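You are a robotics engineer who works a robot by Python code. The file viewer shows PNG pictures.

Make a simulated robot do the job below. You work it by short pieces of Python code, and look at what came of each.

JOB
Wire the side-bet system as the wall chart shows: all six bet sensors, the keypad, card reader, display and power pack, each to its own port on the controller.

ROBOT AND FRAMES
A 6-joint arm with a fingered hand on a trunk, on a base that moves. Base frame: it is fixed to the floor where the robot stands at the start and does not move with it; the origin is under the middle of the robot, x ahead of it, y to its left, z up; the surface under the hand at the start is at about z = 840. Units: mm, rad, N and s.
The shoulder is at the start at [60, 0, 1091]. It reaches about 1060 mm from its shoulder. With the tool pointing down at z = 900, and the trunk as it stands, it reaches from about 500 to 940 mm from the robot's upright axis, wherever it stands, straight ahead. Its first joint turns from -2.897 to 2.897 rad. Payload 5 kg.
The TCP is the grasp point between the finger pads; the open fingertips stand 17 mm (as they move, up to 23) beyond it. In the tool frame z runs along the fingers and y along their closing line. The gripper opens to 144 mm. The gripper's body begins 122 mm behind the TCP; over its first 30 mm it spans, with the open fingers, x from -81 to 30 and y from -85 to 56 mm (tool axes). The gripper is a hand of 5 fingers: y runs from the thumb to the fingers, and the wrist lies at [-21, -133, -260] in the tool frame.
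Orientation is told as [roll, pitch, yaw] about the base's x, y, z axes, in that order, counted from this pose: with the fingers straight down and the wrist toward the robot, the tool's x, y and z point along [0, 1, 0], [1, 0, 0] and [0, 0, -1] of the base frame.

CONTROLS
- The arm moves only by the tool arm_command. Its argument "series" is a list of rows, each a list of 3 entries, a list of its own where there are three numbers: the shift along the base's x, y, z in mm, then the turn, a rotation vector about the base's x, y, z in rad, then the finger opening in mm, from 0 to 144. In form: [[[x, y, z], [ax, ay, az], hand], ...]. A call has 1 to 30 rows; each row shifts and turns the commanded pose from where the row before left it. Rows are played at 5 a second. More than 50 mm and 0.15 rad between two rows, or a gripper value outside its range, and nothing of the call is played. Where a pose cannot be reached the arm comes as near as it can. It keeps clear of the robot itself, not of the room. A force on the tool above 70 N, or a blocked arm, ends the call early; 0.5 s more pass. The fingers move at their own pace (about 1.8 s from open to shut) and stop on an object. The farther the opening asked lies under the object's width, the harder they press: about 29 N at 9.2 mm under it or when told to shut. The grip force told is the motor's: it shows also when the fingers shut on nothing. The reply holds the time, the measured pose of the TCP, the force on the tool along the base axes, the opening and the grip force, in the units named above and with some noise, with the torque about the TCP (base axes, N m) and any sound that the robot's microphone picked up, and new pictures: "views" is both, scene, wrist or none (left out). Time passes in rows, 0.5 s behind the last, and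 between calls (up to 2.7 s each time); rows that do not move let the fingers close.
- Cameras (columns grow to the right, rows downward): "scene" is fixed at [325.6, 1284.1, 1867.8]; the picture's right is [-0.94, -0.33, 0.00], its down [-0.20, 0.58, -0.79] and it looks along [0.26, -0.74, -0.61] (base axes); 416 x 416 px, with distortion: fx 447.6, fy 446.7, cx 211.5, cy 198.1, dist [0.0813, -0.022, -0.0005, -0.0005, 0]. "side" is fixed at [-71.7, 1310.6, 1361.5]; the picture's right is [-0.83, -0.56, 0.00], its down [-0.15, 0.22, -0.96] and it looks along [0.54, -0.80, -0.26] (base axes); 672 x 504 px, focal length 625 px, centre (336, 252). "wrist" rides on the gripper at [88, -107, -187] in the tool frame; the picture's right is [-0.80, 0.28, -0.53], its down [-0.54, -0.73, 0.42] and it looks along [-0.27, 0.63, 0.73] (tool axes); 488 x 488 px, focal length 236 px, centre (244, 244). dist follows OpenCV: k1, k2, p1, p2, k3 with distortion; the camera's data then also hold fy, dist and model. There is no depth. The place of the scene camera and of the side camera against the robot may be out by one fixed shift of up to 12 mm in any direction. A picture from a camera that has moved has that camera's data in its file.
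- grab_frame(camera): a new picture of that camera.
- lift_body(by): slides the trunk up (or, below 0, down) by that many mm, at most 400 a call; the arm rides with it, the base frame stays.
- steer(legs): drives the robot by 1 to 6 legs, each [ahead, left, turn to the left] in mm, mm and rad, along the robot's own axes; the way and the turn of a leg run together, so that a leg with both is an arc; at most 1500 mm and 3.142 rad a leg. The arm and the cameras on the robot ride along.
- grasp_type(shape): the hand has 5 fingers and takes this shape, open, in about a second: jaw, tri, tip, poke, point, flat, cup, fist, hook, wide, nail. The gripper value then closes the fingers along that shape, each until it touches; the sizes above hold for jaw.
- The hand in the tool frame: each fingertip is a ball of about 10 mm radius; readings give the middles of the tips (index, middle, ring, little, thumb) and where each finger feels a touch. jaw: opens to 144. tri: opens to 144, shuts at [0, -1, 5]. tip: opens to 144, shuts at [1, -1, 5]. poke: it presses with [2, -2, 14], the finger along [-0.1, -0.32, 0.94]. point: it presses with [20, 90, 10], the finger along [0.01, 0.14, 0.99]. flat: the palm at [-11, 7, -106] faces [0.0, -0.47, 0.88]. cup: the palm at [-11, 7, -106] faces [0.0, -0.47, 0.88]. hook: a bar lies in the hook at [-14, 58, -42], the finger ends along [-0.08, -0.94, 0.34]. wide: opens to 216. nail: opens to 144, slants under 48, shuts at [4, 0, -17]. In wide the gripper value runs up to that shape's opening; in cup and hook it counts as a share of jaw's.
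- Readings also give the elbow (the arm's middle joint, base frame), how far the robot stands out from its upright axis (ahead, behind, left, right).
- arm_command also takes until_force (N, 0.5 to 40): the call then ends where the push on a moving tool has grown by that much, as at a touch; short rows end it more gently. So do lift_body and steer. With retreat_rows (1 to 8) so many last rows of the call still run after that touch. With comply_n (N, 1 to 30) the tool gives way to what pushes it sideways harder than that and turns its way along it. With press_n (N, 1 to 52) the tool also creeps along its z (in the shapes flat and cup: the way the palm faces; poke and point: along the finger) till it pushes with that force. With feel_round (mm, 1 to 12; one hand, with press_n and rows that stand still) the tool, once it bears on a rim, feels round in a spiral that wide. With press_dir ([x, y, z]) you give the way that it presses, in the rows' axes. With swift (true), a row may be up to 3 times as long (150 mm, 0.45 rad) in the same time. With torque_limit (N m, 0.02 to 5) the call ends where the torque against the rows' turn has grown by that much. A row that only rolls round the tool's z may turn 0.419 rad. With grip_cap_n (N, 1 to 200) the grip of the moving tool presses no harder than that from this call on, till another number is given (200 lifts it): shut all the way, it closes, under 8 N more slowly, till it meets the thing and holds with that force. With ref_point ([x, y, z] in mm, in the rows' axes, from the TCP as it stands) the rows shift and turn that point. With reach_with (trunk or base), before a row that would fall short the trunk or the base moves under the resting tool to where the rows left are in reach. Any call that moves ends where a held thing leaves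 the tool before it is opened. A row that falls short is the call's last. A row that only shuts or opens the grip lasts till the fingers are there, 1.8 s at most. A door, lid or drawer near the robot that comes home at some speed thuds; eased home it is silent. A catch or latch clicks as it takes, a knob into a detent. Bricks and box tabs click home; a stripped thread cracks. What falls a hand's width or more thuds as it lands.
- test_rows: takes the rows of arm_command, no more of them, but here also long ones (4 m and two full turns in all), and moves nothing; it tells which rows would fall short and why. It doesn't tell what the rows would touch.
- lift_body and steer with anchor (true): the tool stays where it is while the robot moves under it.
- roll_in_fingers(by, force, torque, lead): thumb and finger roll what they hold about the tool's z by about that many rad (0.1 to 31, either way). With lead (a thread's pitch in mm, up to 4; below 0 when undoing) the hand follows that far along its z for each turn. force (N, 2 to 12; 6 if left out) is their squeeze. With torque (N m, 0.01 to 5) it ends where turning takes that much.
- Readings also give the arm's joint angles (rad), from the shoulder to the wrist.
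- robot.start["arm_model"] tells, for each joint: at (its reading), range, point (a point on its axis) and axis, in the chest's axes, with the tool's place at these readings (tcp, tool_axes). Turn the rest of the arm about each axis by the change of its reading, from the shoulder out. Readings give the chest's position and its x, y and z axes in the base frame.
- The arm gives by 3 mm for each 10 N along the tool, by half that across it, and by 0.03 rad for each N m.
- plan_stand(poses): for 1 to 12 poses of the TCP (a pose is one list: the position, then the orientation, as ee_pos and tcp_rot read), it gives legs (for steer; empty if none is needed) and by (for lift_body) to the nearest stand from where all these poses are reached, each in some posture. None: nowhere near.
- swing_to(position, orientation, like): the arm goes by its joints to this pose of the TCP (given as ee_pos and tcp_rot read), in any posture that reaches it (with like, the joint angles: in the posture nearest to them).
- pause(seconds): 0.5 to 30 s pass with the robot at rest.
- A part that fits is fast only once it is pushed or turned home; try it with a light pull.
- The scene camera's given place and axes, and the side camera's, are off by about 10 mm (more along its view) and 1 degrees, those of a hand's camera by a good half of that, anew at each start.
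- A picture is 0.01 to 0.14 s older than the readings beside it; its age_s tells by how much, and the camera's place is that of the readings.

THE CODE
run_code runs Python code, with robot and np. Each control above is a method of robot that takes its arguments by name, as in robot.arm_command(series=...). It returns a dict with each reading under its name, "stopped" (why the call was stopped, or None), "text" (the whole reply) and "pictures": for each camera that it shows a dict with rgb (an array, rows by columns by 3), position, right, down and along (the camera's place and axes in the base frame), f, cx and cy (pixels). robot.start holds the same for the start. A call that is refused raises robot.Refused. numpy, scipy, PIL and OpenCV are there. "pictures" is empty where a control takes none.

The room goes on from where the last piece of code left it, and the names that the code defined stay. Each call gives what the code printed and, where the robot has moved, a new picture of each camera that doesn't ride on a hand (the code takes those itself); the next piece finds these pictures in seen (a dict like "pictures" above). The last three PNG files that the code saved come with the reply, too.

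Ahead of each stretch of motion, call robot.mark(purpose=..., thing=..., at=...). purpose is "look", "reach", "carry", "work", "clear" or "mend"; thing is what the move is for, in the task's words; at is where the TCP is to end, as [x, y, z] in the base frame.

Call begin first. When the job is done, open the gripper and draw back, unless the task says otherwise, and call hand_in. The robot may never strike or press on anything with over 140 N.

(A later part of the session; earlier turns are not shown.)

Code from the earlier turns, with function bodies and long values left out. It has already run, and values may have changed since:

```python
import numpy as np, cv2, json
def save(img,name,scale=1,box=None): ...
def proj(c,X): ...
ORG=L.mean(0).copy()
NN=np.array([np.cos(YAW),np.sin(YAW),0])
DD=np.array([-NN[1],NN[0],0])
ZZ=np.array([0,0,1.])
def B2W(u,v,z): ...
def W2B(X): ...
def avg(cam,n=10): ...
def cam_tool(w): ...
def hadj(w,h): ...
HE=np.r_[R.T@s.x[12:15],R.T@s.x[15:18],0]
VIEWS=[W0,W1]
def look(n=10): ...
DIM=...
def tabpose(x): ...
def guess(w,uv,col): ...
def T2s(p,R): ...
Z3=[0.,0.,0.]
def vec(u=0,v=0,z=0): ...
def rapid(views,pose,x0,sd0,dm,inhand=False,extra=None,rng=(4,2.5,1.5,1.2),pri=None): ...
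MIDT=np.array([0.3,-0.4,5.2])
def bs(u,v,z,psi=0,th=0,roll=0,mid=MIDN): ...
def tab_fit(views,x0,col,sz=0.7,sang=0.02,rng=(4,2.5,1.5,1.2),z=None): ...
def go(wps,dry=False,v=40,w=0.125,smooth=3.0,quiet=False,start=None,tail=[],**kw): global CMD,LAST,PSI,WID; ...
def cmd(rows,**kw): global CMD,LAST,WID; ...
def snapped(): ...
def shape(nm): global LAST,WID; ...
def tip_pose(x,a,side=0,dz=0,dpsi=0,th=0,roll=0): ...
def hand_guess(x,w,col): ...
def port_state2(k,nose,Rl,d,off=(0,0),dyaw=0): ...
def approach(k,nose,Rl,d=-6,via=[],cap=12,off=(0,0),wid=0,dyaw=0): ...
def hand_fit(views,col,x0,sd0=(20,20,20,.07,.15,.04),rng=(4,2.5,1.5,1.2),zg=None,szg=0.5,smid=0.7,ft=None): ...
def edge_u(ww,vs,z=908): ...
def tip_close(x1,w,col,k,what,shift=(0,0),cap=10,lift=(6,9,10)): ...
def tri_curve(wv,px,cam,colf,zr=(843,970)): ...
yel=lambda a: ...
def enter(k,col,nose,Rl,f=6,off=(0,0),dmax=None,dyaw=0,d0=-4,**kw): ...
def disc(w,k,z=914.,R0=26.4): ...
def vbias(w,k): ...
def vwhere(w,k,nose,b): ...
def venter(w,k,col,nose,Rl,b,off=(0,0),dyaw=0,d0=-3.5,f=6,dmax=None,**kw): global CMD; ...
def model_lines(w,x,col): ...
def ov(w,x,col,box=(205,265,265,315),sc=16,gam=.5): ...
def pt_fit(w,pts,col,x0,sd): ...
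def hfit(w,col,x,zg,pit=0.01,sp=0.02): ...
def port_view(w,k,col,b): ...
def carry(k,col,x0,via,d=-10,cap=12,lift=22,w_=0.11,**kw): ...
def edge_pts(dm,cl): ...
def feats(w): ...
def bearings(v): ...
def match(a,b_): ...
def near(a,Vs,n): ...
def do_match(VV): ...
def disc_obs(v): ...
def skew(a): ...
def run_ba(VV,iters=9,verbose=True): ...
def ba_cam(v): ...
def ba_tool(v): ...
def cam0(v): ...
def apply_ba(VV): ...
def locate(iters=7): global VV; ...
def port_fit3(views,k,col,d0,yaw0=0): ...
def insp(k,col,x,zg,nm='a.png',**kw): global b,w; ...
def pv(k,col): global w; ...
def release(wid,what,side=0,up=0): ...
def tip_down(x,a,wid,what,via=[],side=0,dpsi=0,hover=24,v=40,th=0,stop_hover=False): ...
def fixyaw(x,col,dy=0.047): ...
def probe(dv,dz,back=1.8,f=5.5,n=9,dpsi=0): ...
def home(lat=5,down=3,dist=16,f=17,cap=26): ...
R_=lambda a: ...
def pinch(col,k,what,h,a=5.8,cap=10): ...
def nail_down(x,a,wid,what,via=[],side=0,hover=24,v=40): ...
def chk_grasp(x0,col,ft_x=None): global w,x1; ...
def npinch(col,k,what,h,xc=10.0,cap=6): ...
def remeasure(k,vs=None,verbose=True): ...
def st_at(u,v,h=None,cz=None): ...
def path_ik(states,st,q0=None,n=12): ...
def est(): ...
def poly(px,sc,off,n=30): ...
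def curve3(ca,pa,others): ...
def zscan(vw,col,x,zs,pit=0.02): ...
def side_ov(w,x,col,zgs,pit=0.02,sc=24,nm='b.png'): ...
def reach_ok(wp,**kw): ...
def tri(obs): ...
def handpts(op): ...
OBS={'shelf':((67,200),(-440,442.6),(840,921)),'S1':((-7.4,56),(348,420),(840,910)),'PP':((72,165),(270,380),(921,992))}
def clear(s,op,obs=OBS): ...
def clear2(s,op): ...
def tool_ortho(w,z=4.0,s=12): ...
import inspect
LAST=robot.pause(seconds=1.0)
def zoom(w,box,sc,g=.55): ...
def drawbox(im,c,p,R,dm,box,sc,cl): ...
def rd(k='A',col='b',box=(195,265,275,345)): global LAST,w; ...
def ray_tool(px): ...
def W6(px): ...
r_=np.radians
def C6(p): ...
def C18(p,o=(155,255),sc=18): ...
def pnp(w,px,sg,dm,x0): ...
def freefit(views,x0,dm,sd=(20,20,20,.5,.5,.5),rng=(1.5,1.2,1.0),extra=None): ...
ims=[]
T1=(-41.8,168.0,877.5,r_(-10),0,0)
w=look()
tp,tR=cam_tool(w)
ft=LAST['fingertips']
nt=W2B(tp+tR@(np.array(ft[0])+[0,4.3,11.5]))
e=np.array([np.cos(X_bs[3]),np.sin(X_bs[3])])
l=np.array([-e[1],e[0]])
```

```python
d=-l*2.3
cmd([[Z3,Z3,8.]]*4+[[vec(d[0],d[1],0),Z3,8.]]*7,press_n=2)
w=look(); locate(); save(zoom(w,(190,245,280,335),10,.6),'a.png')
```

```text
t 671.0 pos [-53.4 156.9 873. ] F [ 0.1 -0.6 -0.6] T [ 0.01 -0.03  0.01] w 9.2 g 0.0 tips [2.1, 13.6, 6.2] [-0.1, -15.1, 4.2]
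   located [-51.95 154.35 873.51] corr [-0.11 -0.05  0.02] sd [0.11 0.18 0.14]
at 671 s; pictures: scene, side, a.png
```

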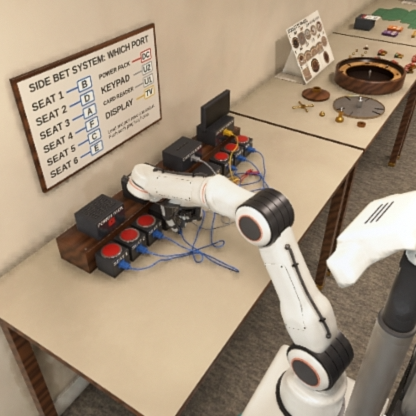

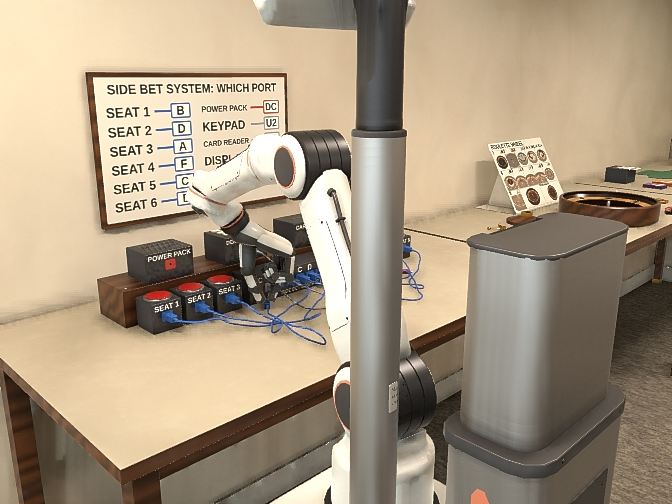

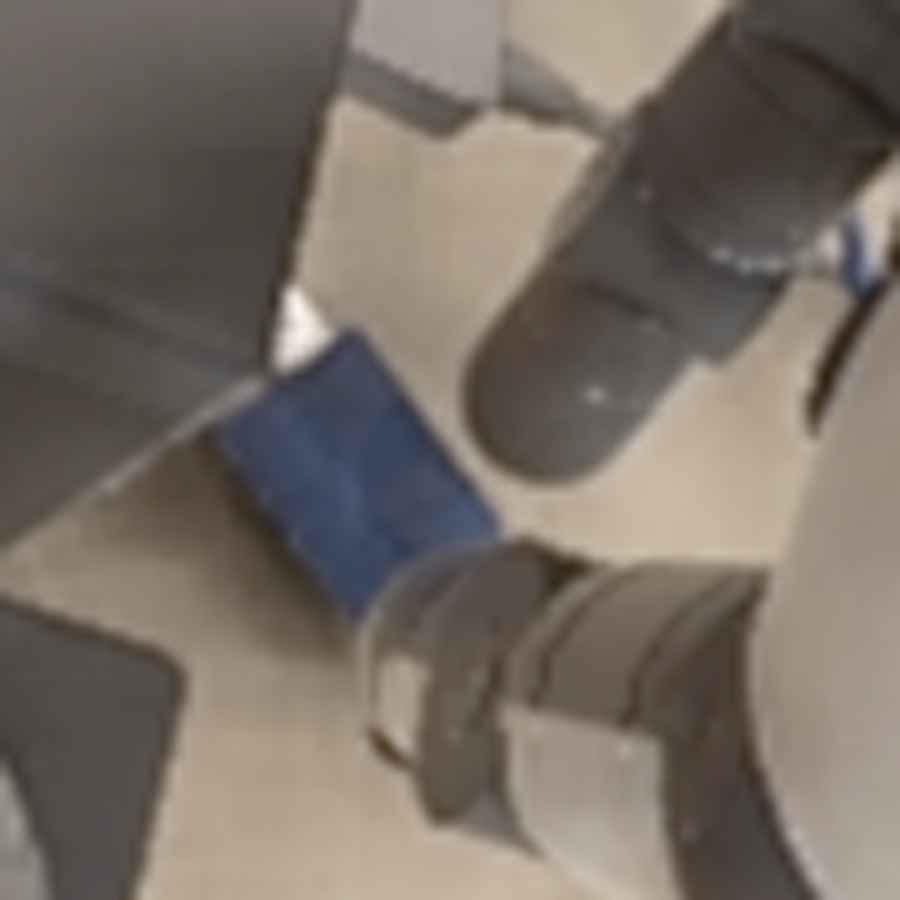

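```python
w=look(25); locate(); ims=[]
for col in('b','bs'):
    g=guess(w,(226,292),col); dm=DIM[col]
    x=np.r_[g[0],g[1],841+dm[2]/2,np.radians(-36),0,0]
    x,sd,im,c,n=rapid([w],lambda y,w=None:tabpose(y),x,np.array([20,20,.6,1,.05,.1]),dm,False,None,(4,2.5,1.5,1.2))
    print(col,x[:3],np.degrees(x[3:]).round(1),round(c,2),n); ims.append(im); globals()['X2_'+col]=x
save(np.hstack(ims),'a.png')
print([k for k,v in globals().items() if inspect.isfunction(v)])
```

```text
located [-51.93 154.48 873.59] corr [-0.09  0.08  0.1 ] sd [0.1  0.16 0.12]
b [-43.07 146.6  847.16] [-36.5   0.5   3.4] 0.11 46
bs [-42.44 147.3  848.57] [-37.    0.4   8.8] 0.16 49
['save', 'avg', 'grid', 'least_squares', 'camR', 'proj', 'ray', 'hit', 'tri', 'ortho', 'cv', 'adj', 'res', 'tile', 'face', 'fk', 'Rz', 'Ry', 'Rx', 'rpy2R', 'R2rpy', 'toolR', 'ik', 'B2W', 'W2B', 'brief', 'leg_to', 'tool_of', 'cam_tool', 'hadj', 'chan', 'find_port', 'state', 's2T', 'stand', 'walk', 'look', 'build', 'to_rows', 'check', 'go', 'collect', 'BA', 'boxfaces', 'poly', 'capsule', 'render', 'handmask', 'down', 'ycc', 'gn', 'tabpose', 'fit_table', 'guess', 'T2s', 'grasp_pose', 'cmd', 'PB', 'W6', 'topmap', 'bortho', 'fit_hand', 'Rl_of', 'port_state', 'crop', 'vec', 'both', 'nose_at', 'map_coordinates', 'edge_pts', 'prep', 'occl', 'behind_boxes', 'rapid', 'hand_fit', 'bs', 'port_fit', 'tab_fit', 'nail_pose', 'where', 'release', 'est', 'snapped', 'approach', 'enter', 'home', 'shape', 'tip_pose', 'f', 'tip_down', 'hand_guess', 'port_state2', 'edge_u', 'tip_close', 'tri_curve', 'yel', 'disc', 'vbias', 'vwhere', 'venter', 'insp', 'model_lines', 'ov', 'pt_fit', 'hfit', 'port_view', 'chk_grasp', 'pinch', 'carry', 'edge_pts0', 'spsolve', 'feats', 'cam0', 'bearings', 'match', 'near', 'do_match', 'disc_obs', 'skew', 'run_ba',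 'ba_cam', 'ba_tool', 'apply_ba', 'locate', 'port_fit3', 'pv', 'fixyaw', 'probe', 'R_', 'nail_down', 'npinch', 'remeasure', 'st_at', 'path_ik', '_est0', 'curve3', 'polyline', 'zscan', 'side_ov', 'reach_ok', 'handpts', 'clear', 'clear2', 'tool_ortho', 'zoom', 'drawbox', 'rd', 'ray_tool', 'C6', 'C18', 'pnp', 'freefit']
at 671 s; pictures: a.png
```

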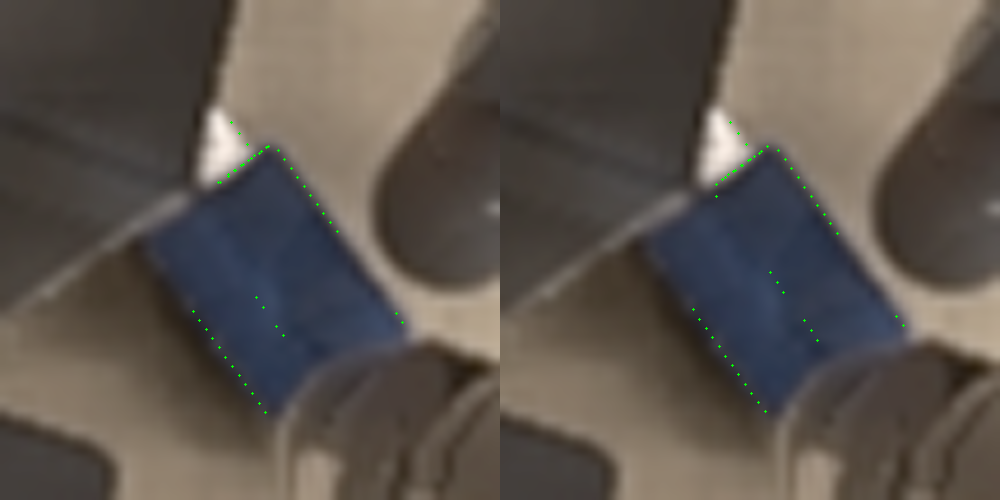

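```python
ids=[i for i in range(len(VIEWS)-8,len(VIEWS))]; print([(i,round(VIEWS[i]['r']['time'],1)) for i in ids])
def plug_ortho(v,x,z,s=12):
    c=hadj(v,HE); e=np.array([np.cos(x[3]),np.sin(x[3])]); l=np.array([-e[1],e[0]])
    A,Bq=np.meshgrid(np.arange(30,-25,-1/s),np.arange(20,-15,-1/s),indexing='ij')
    P=x[:2]+A[...,None]*e+Bq[...,None]*l; Pn=ORG+P[...,:1]*NN+P[...,1:]*DD+z*ZZ; uv=proj(c,Pn).astype(np.float32)
    cp=W2B(np.array(c['position'])); k=((cp[:2]-x[:2])@l)/(cp[2]-z); print('tan',round(k,3))
    return cv2.remap((255*(v['rgb']/255.)**.5).astype(np.uint8),uv[...,0],uv[...,1],cv2.INTER_CUBIC)
vs=[v for v in VIEWS[-8:]]
v1=[v for v in vs if abs(v['r']['time']-666.8)<.2][-1]; v2=[v for v in vs if abs(v['r']['time']-668.3)<.2][-1]
X0=np.array([-41.7,149,0,X_bs[3]])
ims=[plug_ortho(v,X0,841) for v in(v1,v2,w)]
save(np.hstack(ims),'a.png')
S_=avg('side',30); save(zoom(S_,(235,275,285,320),18,.6),'b.png')
```

```text
[(204, 659.6), (205, 662.2), (206, 664.1), (207, 666.8), (208, 666.8), (209, 668.3), (210, 671.0), (211, 671.0)]
tan 0.624
tan 0.655
tan 0.601
at 671 s; pictures: a.png, b.png
```

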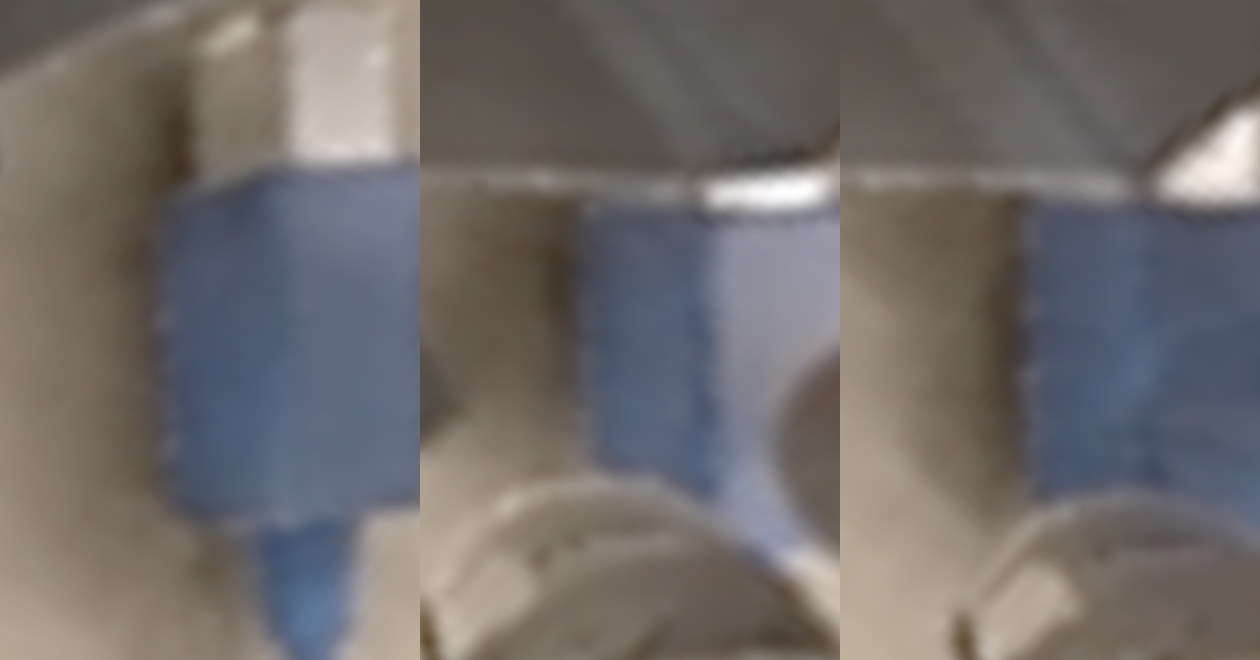

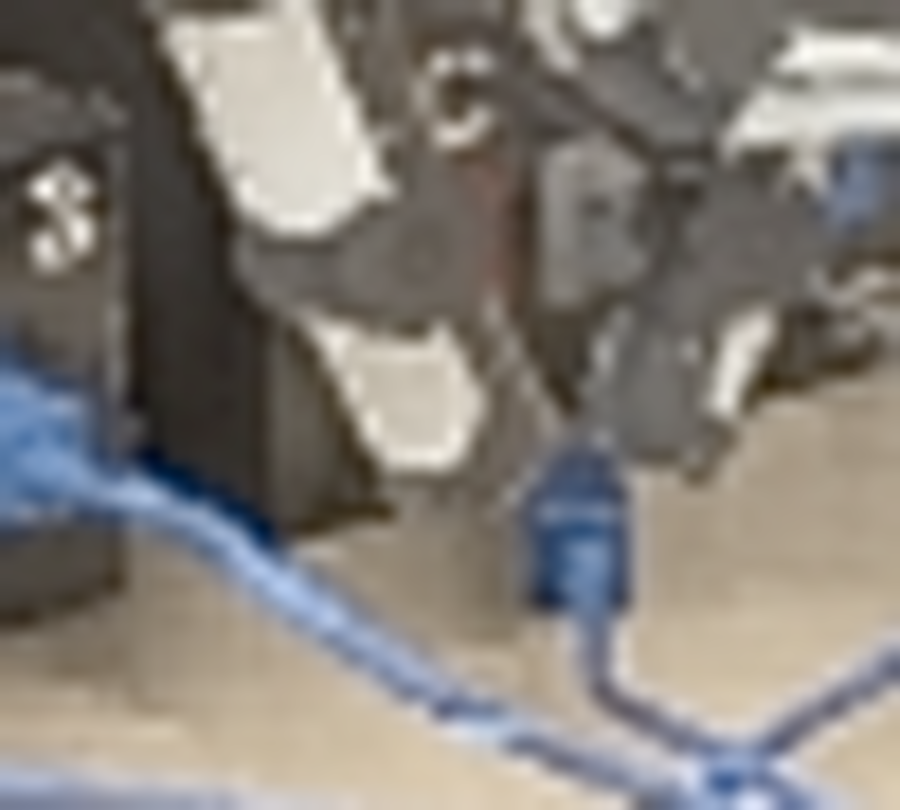

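```python
tp,tR=cam_tool(w); ft=LAST['fingertips']; ball=W2B(tp+tR@np.array(ft[0])); xs=X2_bs; e=np.array([np.cos(xs[3]),np.sin(xs[3])]); l=np.array([-e[1],e[0]])
pc=np.array([-41.7,149])-l*1.6
tgt=pc-l*5.3-e*2; dd=tgt-ball[:2]; print(ball,tgt,dd)
cmd([[vec(dd[0]*.5,dd[1]*.5,1.5),Z3,8.],[vec(dd[0]*.5,dd[1]*.5,0),Z3,8.]])
w=look(); locate(); tp,tR=cam_tool(w); ft=LAST['fingertips']; ball=W2B(tp+tR@np.array(ft[0])); print('ball along,left,z',(ball[:2]-pc)@e,(ball[:2]-pc)@l,ball[2])
```

```text
[-52.21 140.72 867.4 ] [-47.45 144.7 ] [4.76 3.98]
t 671.6 pos [-45.9 158.3 875. ] F [-0.4 -0.2  0.4] T [0.02 0.01 0.03] w 10.1 g 0.1 tips [1.6, 13.9, 4.9] [-0.1, -15.1, 4.2]
   located [-46.59 157.81 874.79] corr [ 0.5   0.15 -0.35] sd [0.12 0.17 0.14]
ball along,left,z -1.4596174656968417 -5.9698153900869215 869.911183426719
at 672 s; pictures: scene, side
```

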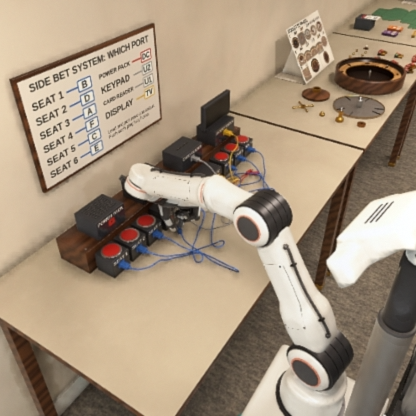

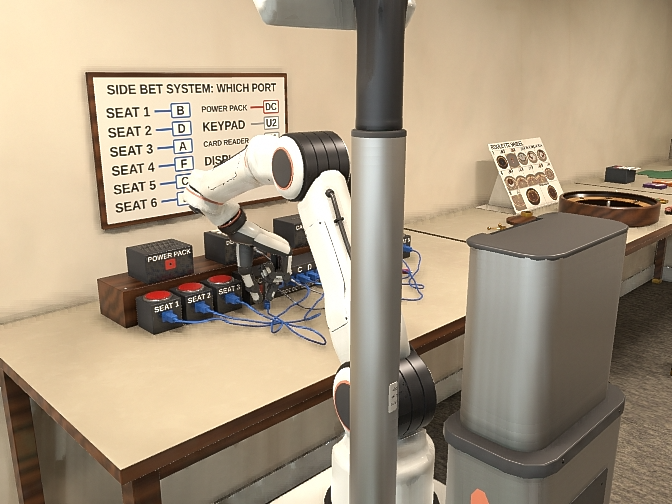

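```python
cmd([[vec(l[0]*1.0,l[1]*1.0,-3),Z3,8.]]+[[Z3,Z3,8.]]*3,press_n=2.5)
w=look(); locate(); tp,tR=cam_tool(w); ft=LAST['fingertips']; ball=W2B(tp+tR@np.array(ft[0])); print('ball along,left,z',(ball[:2]-pc)@e,(ball[:2]-pc)@l,ball[2])
S_=avg('side',30); save(zoom(S_,(235,275,285,320),18,.6),'b.png')
```

```text
t 672.9 pos [-46.  159.2 873.8] F [-1.1  0.4  3.7] T [-0.08  0.02 -0.02] w 8.3 g 0.1 tips [1.8, 14.7, 5.9] [-0.1, -15.1, 4.2]
   > mean force: [-1.26, -0.15, 4.8]
   > touch: [[5.2, 16.6, 18.0], -, -, -, -]
   located [-46.28 157.98 873.95] corr [-0.28 -0.12  0.1 ] sd [0.1  0.16 0.12]
ball along,left,z -0.7603595490417064 -6.279160651683014 868.1070150394152
at 673 s; pictures: scene, side, b.png
```

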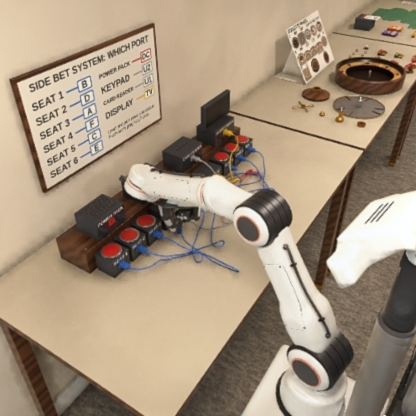

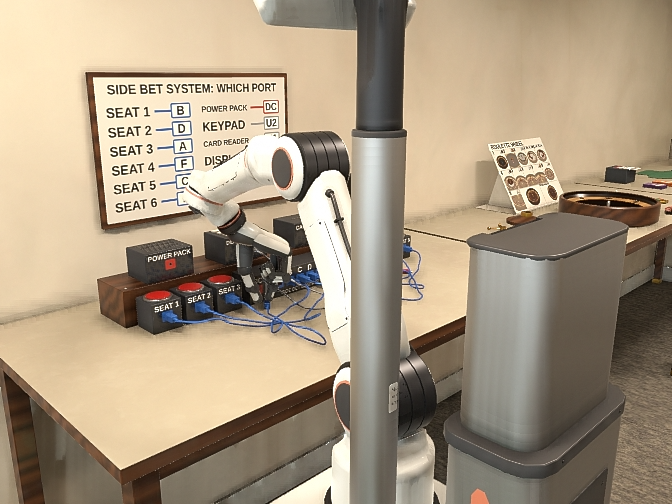

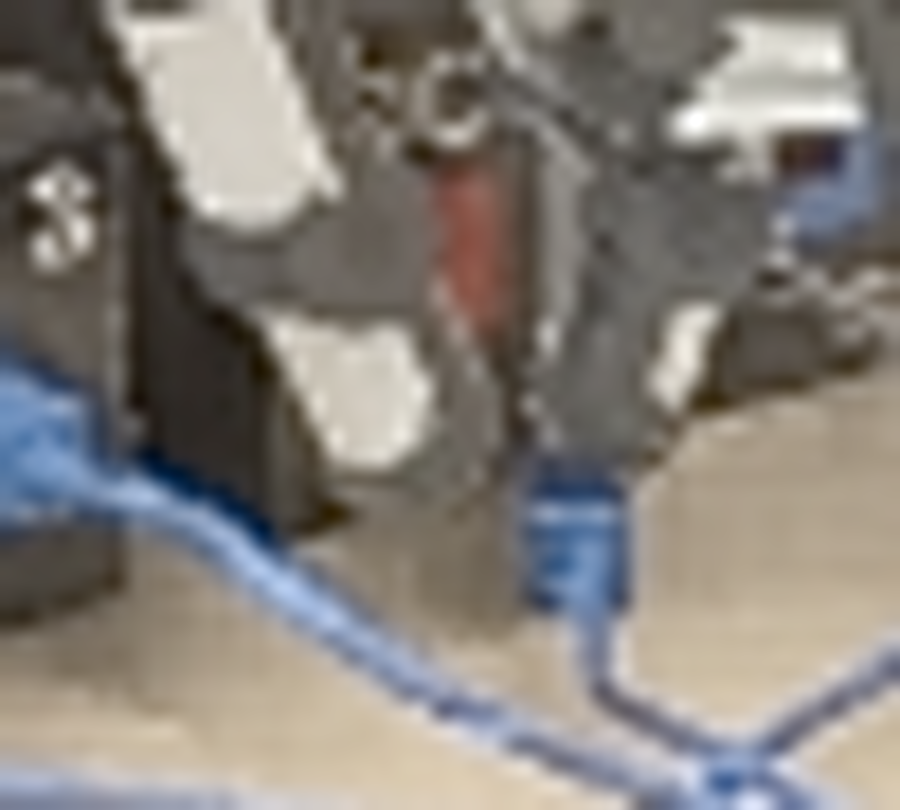

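```python
th=np.radians(np.linspace(0,58,11)); X_=15.5*np.sin(th); Z_=13*np.cos(th)
rows=[[vec(-l[0]*dx,-l[1]*dx,dz),Z3,8.] for dx,dz in zip(np.diff(X_),np.diff(Z_))]+[[vec(-l[0]*1.5,-l[1]*1.5,0),Z3,8.]]*2
cmd(rows,press_n=3)
w=look(); locate(); S_=avg('side',30); save(zoom(S_,(235,275,285,320),18,.6),'b.png'); save(zoom(w,(190,245,280,335),10,.6),'a.png')
```

```text
t 675.8 pos [-57.8 147.5 867.2] F [-0.1 -1.   0.5] T [-0.    0.02  0.02] w 8.4 g 0.1 tips [1.8, 14.7, 5.9] [-0.1, -15.1, 4.2]
   > touch: [[4.1, 8.7, 10.8], -, -, -, -]
   located [-55.94 145.76 868.03] corr [ 0.35 -0.99 -0.09] sd [0.09 0.12 0.1 ]
at 676 s; pictures: scene, side, b.png, a.png
```

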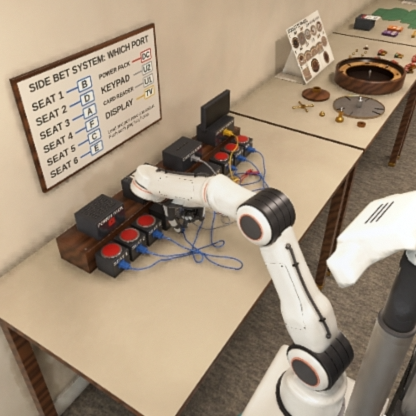

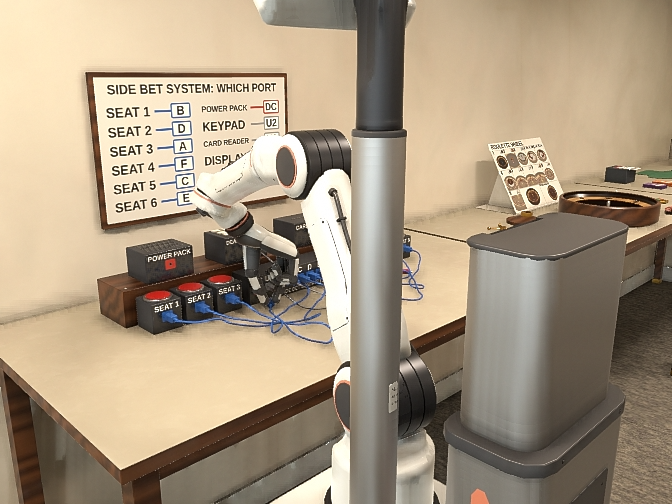

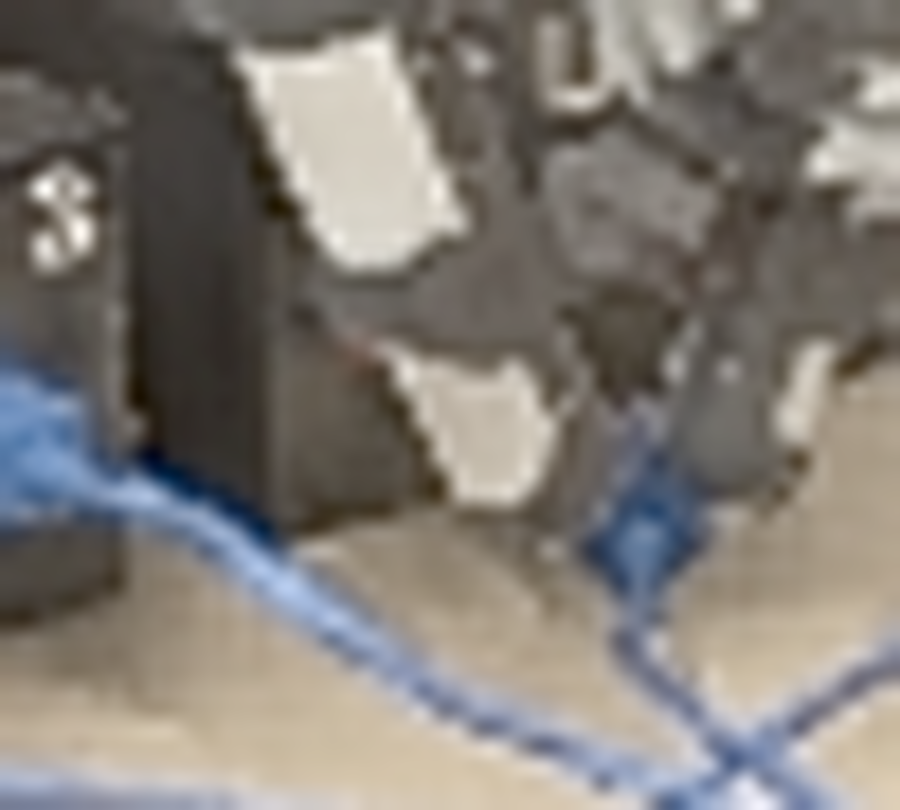

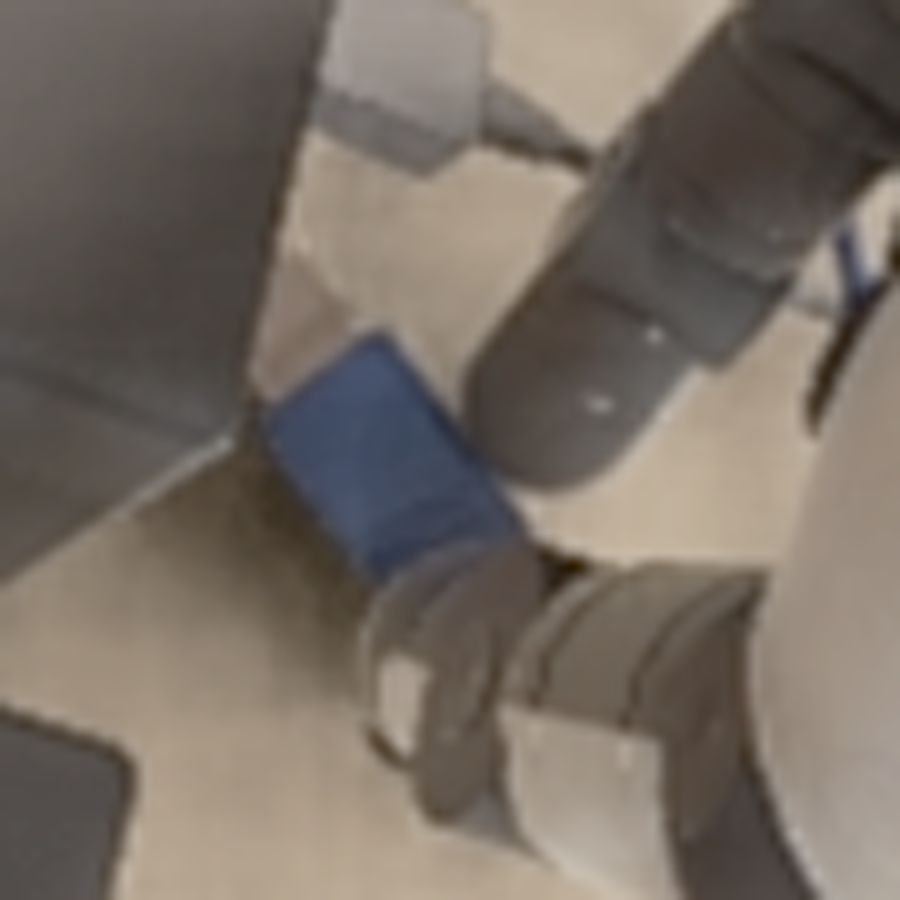

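```python
cmd([[vec(-l[0]*1.0,-l[1]*1.0,-1.6),Z3,8.]]*3+[[Z3,Z3,24.]],press_n=2)
w=look(); locate(); S_=avg('side',30); save(zoom(S_,(235,275,285,320),18,.6),'b.png'); save(zoom(w,(190,245,280,335),10,.6),'a.png')
```

```text
t 677.3 pos [-57.6 145.3 865.4] F [0.1 1.9 1. ] T [-0.05 -0.03  0.03] w 29.5 g 0.0 tips [0.5, 25.6, 4.7] [0.0, -24.7, 4.8]
   located [-57.9  143.87 865.57] corr [ 0.65 -0.56  0.16] sd [0.09 0.12 0.1 ]
at 677 s; pictures: scene, side, b.png, a.png
```

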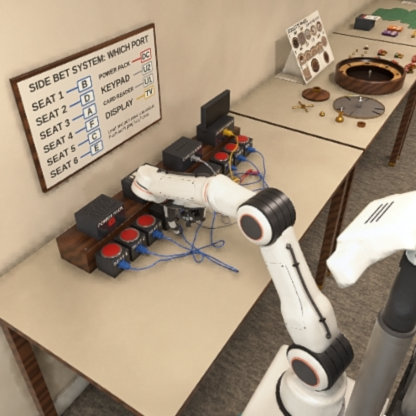

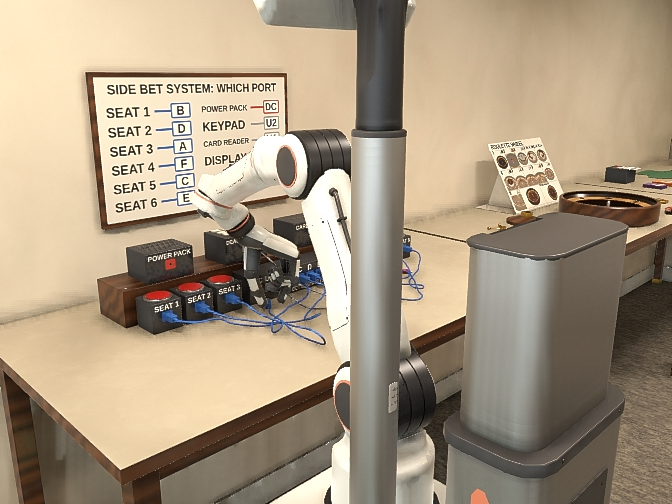

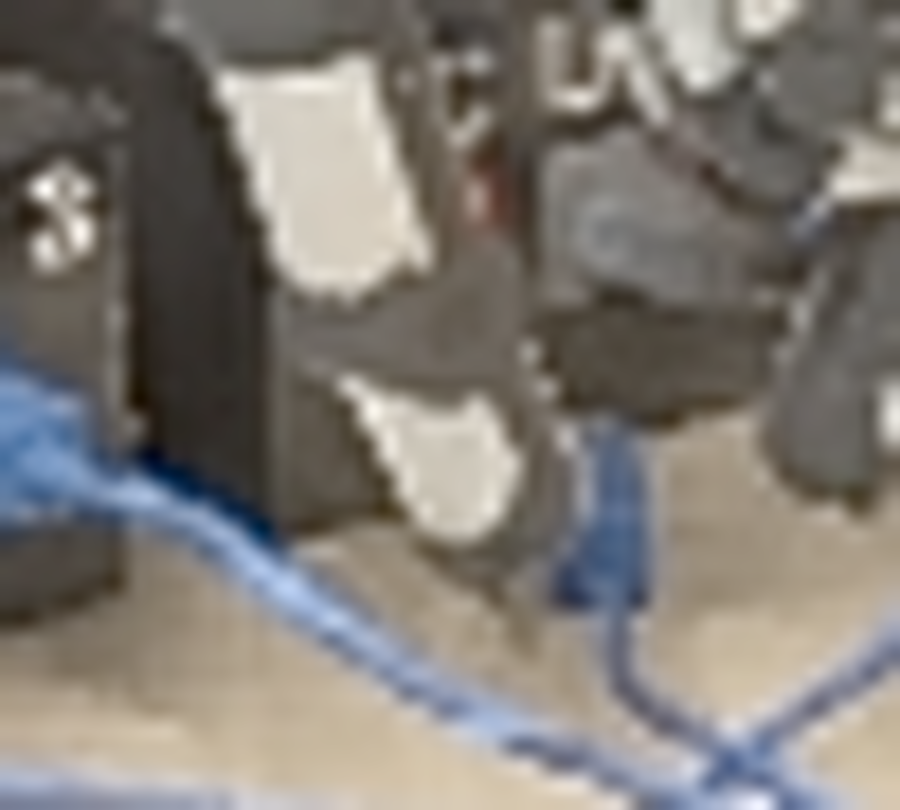

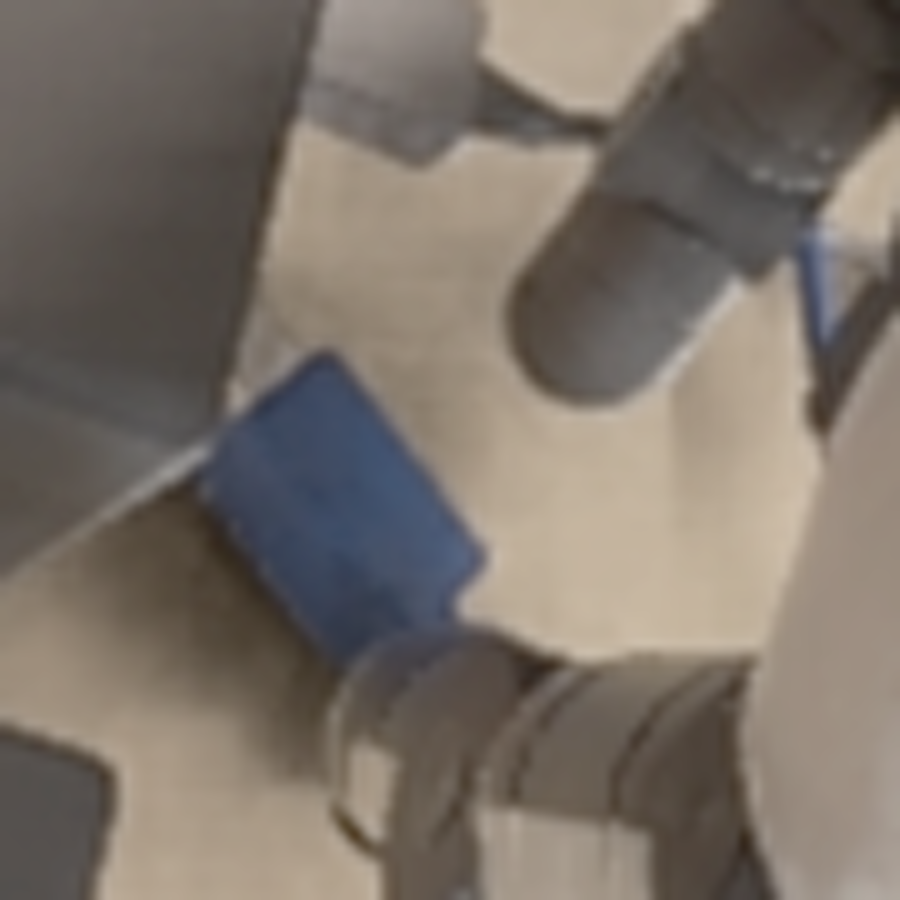

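```python
w=look(25); locate(); ims=[]
for col in('b','bs'):
    g=guess(w,(224,297),col); dm=DIM[col]
    x=np.r_[g[0],g[1],841+dm[2]/2,np.radians(-36),0,0]
    x,sd,im,c,n=rapid([w],lambda y,w=None:tabpose(y),x,np.array([20,20,.4,1,.03,.04]),dm,False,None,(4,2.5,1.5,1.2))
    print(col,x[:3],np.degrees(x[3:]).round(1),round(c,2),n); ims.append(im); globals()['X2_'+col]=x
save(np.hstack(ims),'a.png'); xo=X2_b.copy(); xo[:2]-=l*5; save(plug_ortho(w,xo,841),'b.png')
```

```text
located [-57.91 143.86 865.57] corr [ 0.64 -0.56  0.16] sd [0.09 0.11 0.1 ]
b [-43.72 143.32 847.16] [-36.    0.1   1.4] 0.26 57
bs [-43.72 143.51 848.46] [-35.4   0.1  -0. ] 0.09 50
tan 0.618
at 677 s; pictures: a.png, b.png
```

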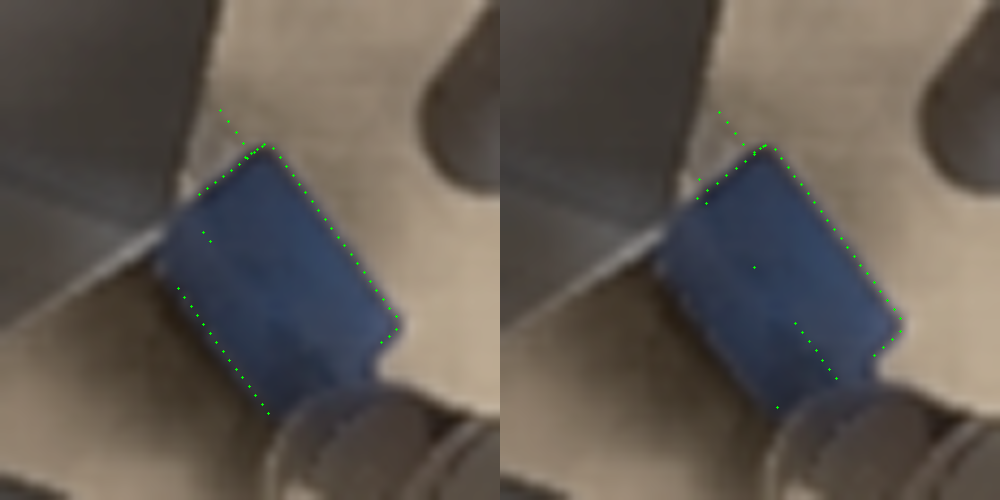

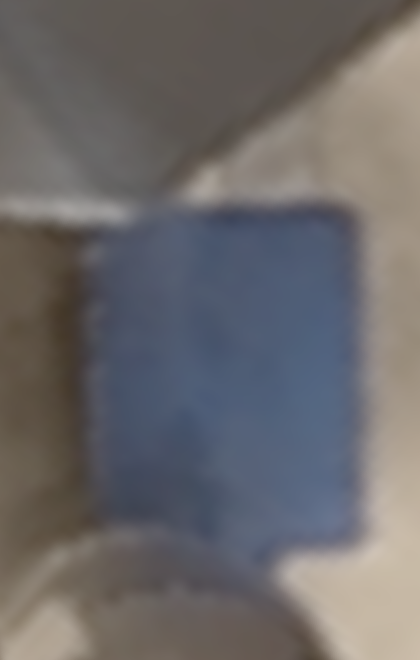

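```python
print(OBS)
OB2=dict(OBS); OB2['S3']=((-7.4,60),(189,260),(840,908)); OB2['ctl']=((-7.4,60),(-180,168),(840,908)); OB2['U1']=((-47,-7),(102.7,119),(871,880)); OB2['S3p']=((-47,-7),(217,232),(869,882)); OB2['KPp']=((33,72),(106,123),(956,965))
xp=X2_b; e=np.array([np.cos(xp[3]),np.sin(xp[3])]); l=np.array([-e[1],e[0]]); c_=xp[:2]-e*6.4
for ps in(-36,-30,-24):
  for th in(0,0.12):
    t=bs(c_[0],c_[1],857,r_(ps),th,-0.055,mid=MIDT); print(ps,th,t[:3].round(1),clear(t,20,OB2))
```

```text
{'shelf': ((67, 200), (-440, 442.6), (840, 921)), 'S1': ((-7.4, 56), (348, 420), (840, 910)), 'PP': ((72, 165), (270, 380), (921, 992))}
-36 0 [-49.2 147.2 862.2] {'shelf': 66.3, 'S1': 138.7, 'PP': 97.3, 'S3': -0.2, 'ctl': 7.1, 'U1': 7.1, 'S3p': 25.9, 'KPp': 70.9}
-36 0.12 [-49.7 147.5 862.1] {'shelf': 74.3, 'S1': 133.4, 'PP': 100.0, 'S3': 4.8, 'ctl': 12.5, 'U1': 8.5, 'S3p': 23.0, 'KPp': 80.5}
-30 0 [-49.2 147.1 862.2] {'shelf': 71.4, 'S1': 135.8, 'PP': 99.2, 'S3': 3.5, 'ctl': 11.6, 'U1': 4.4, 'S3p': 23.8, 'KPp': 76.5}
-30 0.12 [-49.8 147.4 862.1] {'shelf': 80.0, 'S1': 131.7, 'PP': 103.4, 'S3': 9.3, 'ctl': 16.3, 'U1': 5.9, 'S3p': 21.3, 'KPp': 85.8}
-24 0 [-49.2 147.1 862.2] {'shelf': 76.9, 'S1': 133.6, 'PP': 102.0, 'S3': 7.8, 'ctl': 15.9, 'U1': 1.6, 'S3p': 22.0, 'KPp': 79.6}
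-24 0.12 [-49.8 147.3 862.1] {'shelf': 85.9, 'S1': 130.9, 'PP': 107.5, 'S3': 14.0, 'ctl': 19.8, 'U1': 3.3, 'S3p': 20.1, 'KPp': 90.0}
at 677 s; pictures: none, as the robot has not moved
```

```python
t=bs(c_[0],c_[1],856.7,r_(-34),0.09,-0.055,mid=MIDT); print(t[:3],clear(t,20,OB2))
robot.mark(purpose='mend',thing='blue plug for port A (higher grip)',at=[float(q) for q in B2W(*t[:3])])
s0=T2s(*cam_tool(w)); mid_=(s0+t)/2; mid_[2]=867
go([(*mid_,22,10),(*t,20,6)],start=s0,smooth=1,quiet=True,w=0.09,until_force=3)
w=look(20); locate(); tp,tR=cam_tool(w); ft=LAST['fingertips']
x1,im=tab_fit([w],X2_b[[0,1,3]],'b',sz=0.3,rng=(3,2,1.5,1.2),z=847.0); h=hand_guess(x1,w,'b')
for f_ in(ft[0],ft[4]): b_=W2B(tp+tR@np.array(f_)); print('ball a,left,z',round((b_[:2]-x1[:2])@e+13.4,1),round((b_[:2]-x1[:2])@l,1),round(b_[2],1), ' | with old pose',round((b_[:2]-X2_b[:2])@e+13.4,1),round((b_[:2]-X2_b[:2])@l,1))
print(np.degrees(T2s(tp,tR)[3:])); save(np.hstack([im,cv2.resize(zoom(w,(195,255,275,335),6),(500,500))]),'a.png')
```

```text
[-49.6  147.41 861.87] {'shelf': 74.1, 'S1': 133.9, 'PP': 100.2, 'S3': 4.8, 'ctl': 12.7, 'U1': 7.3, 'S3p': 23.0, 'KPp': 80.0}
t 679.1 pos [-49.8 149.4 860. ] F [ 1.7 -1.6 -0.6] T [0.01 0.01 0.02] w 19.5 g 0.0 tips [1.5, 20.9, 5.9] [-0.1, -21.4, 4.0]
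   err [ 0.42 -0.11 -1.54] [-0.2 -0.1  0.2]
   located [-49.   146.09 860.05] corr [ 0.02 -0.23 -0.22] sd [0.12 0.17 0.14]
b table [-44.86 141.48 847.  ] psi -33.8 p/r [-0.1  0.1] sd [0.32 0.25 0.3 ] c 0.08 30
ball a,left,z 10.0 -19.8 855.4  | with old pose 10.2 -22.0
ball a,left,z 7.0 22.5 855.0  | with old pose 7.1 20.3
[-34.25   5.19  -2.97]
at 679 s; pictures: scene, side, a.png
```

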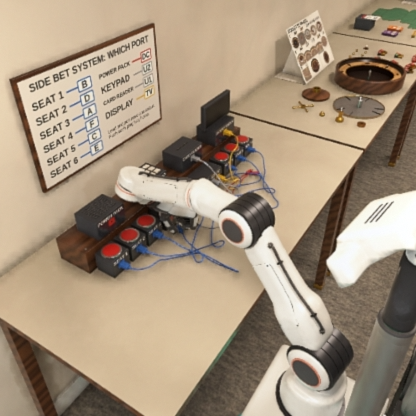

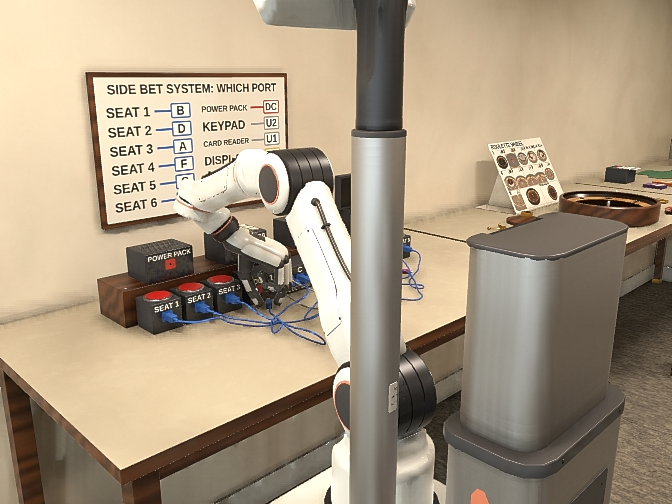

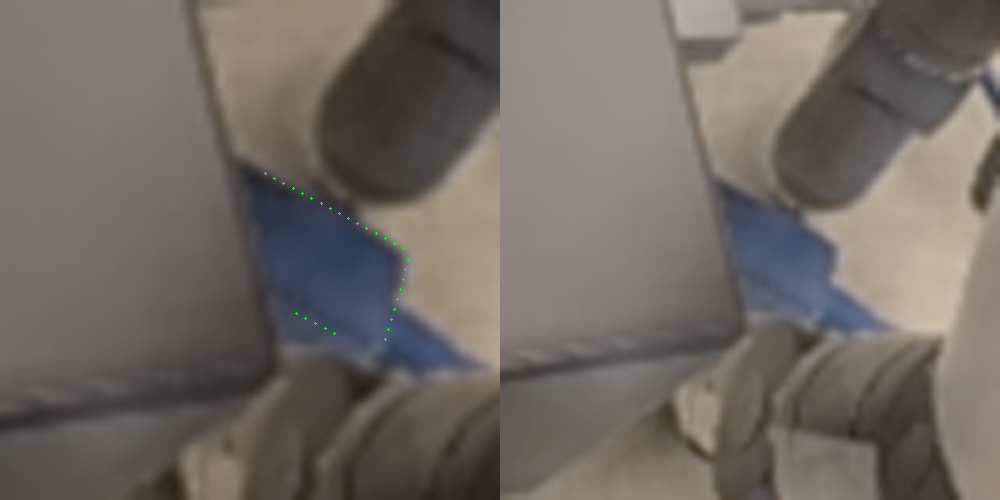

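```python
d=-e*1.3-l*0.6
cmd([[vec(d[0],d[1],1.9),Z3,20.],[Z3,Z3,20.]])
w=look(); locate(); tp,tR=cam_tool(w); ft=LAST['fingertips']; print([W2B(tp+tR@np.array(f_))[2].round(1) for f_ in(ft[0],ft[4])])
```

```text
t 679.8 pos [-51.9 148.1 862. ] F [0.1 0.2 0. ] T [-0.02 -0.02  0.01] w 19.5 g 0.0 tips [1.5, 20.9, 5.9] [-0.1, -21.4, 4.0]
   located [-50.74 146.39 862.43] corr [ 0.91 -0.54 -1.44] sd [0.1  0.16 0.15]
[np.float64(857.8), np.float64(857.3)]
at 680 s; pictures: scene, side
```

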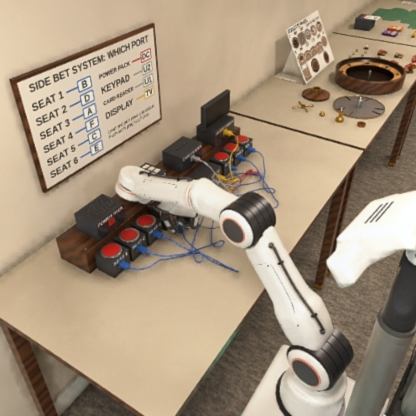

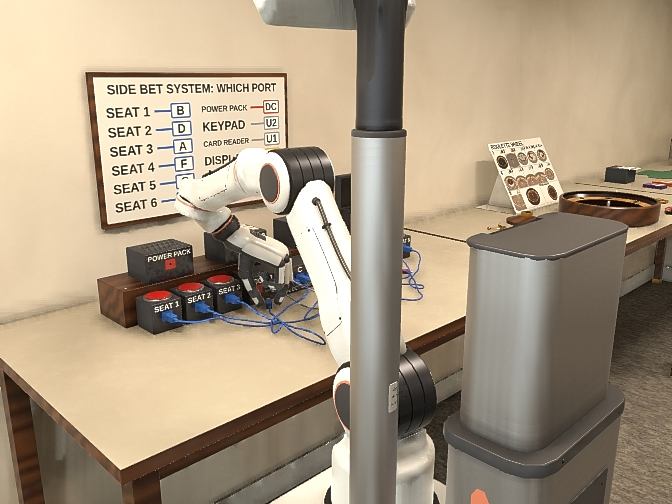

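```python
cmd([[vec(0,0,-0.7),Z3,20.],[Z3,Z3,0.]],grip_cap_n=11)
w=look(20); locate(); tp,tR=cam_tool(w); ft=LAST['fingertips']
x1,im=tab_fit([w],x1[[0,1,3]],'b',sz=0.3,rng=(3,2,1.5,1.2),z=847.0); h=hand_guess(x1,w,'b'); e=np.array([np.cos(x1[3]),np.sin(x1[3])]); l=np.array([-e[1],e[0]])
for f_ in(ft[0],ft[4]): b_=W2B(tp+tR@np.array(f_)); print('ball a,left,z',round((b_[:2]-x1[:2])@e+13.4,1),round((b_[:2]-x1[:2])@l,1),round(b_[2],1))
print(h[:3],np.degrees(h[3:]),np.degrees(T2s(tp,tR)[3:])); save(np.hstack([im,cv2.resize(zoom(w,(195,255,275,335),6),(500,500))]),'a.png')
```

```text
t 680.9 pos [-51.5 148.1 860.8] F [ 0.2 -0.8 -0.3] T [0.03 0.01 0.01] w 12.2 g 11.1 tips [1.8, 14.4, 4.9] [-0.4, -17.1, 4.2]
   > touch: [[1.6, 5.6, 4.4], -, -, -, [0.1, -7.3, 5.2]]
   located [-50.61 146.13 861.66] corr [ 0.86 -0.75  0.16] sd [0.11 0.15 0.13]
b table [-44.97 141.85 847.  ] psi -32.1 p/r [-0.  0.] sd [0.74 0.38 0.3 ] c 0.01 10
ball a,left,z 8.0 -14.1 857.7
ball a,left,z 6.9 17.5 856.6
[ 5.73 -0.38 15.23] [2.08 5.01 3.16] [-34.17   5.13  -2.96]
at 681 s; pictures: scene, side, a.png
```

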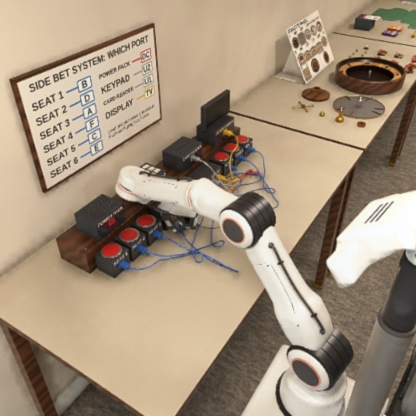

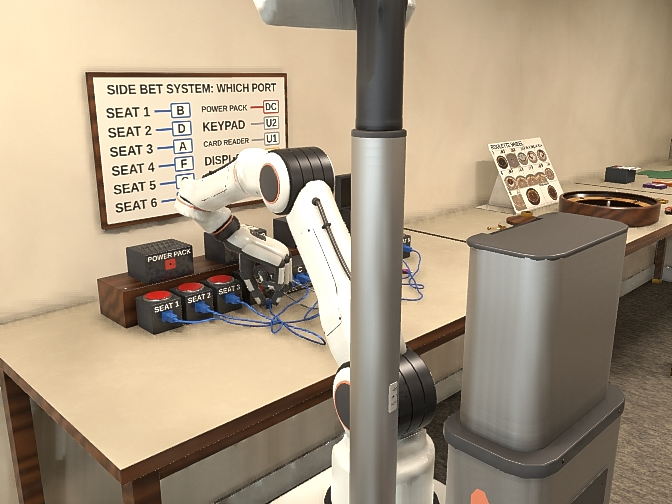

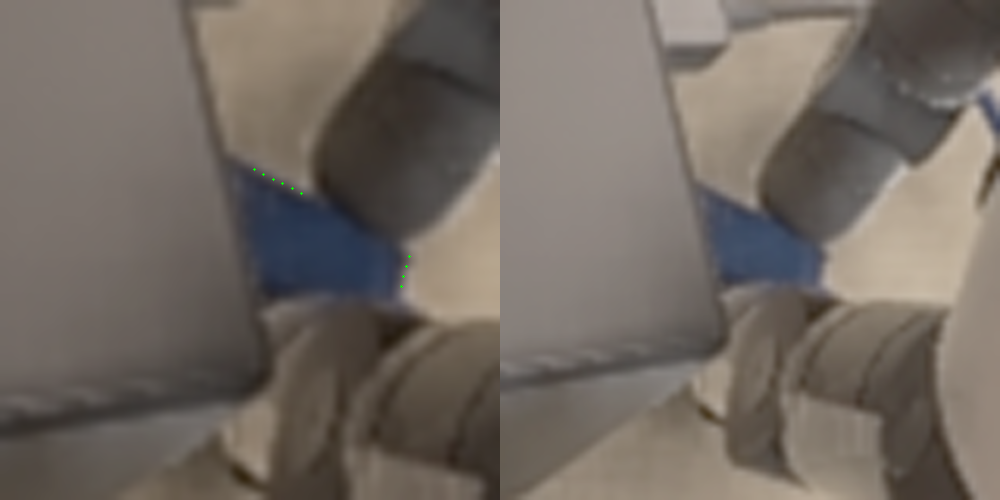

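```python
robot.mark(purpose='carry',thing='blue plug to port A',at=[float(q) for q in B2W(-48,78,890)])
s_=est()
go([(s_[0]-3,s_[1]+2,s_[2]+8,s_[3],0.09,-0.055,0,8),(-72,152,893,r_(-20),0.09,-0.055,0,20),(-88,140,915,r_(-6),0.09,-0.055,0,25)],smooth=1,w=0.1,grip_cap_n=11)
w=look(20); locate()
ims=[]
for col,zg in(('b',14.6),('bs',13.2)):
    x,nose,Rl,im=hfit(w,col,np.array([6.,-0.5,zg+.5,0.02,0.09,0.055]),zg,pit=0.09,sp=0.04); ims.append(ov(w,x,col,(202,262,262,322),9))
save(np.hstack(ims),'a.png'); save(zoom(w,(202,262,262,322),15),'b.png')
```

```text
rows 8 ikerr 0.0 margins [2.66 1.49 0.88 1.62 1.02 1.43] min|j6| 1.39 maxstep 0.08 end [ 0.2   0.23  0.    1.69 -1.15  1.39  1.39]
t 682.8 pos [-87.9 141.1 915.1] F [-0.5 -0.4  0.6] T [ 0.02 -0.03  0.01] w 10.6 g 11.3 tips [1.8, 14.4, 4.9] [-0.3, -16.8, 3.7]
   > touch: [[2.2, 5.9, 6.0], -, -, -, [1.0, -7.8, 4.9]]
   err [ 0.62 -0.21  0.86] [ 0.2  0.3 -0.2]
   located [-87.61 139.71 915.58] corr [-0.29  0.12 -0.65] sd [0.11 0.15 0.15]
inhand [ 7.07 -0.55 15.3 ] ypr [-2.   5.9  3.6] sd [1.3 1.9 1.5] nose [32.32  0.34 17.9 ] c 0.17 92
inhand [ 8.17 -1.42 13.78] ypr [0.9 5.1 3.9] sd [1.2 1.7 1.3] nose [33.46 -1.82 16.06] c 0.2 92
at 683 s; pictures: scene, side, a.png, b.png
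```

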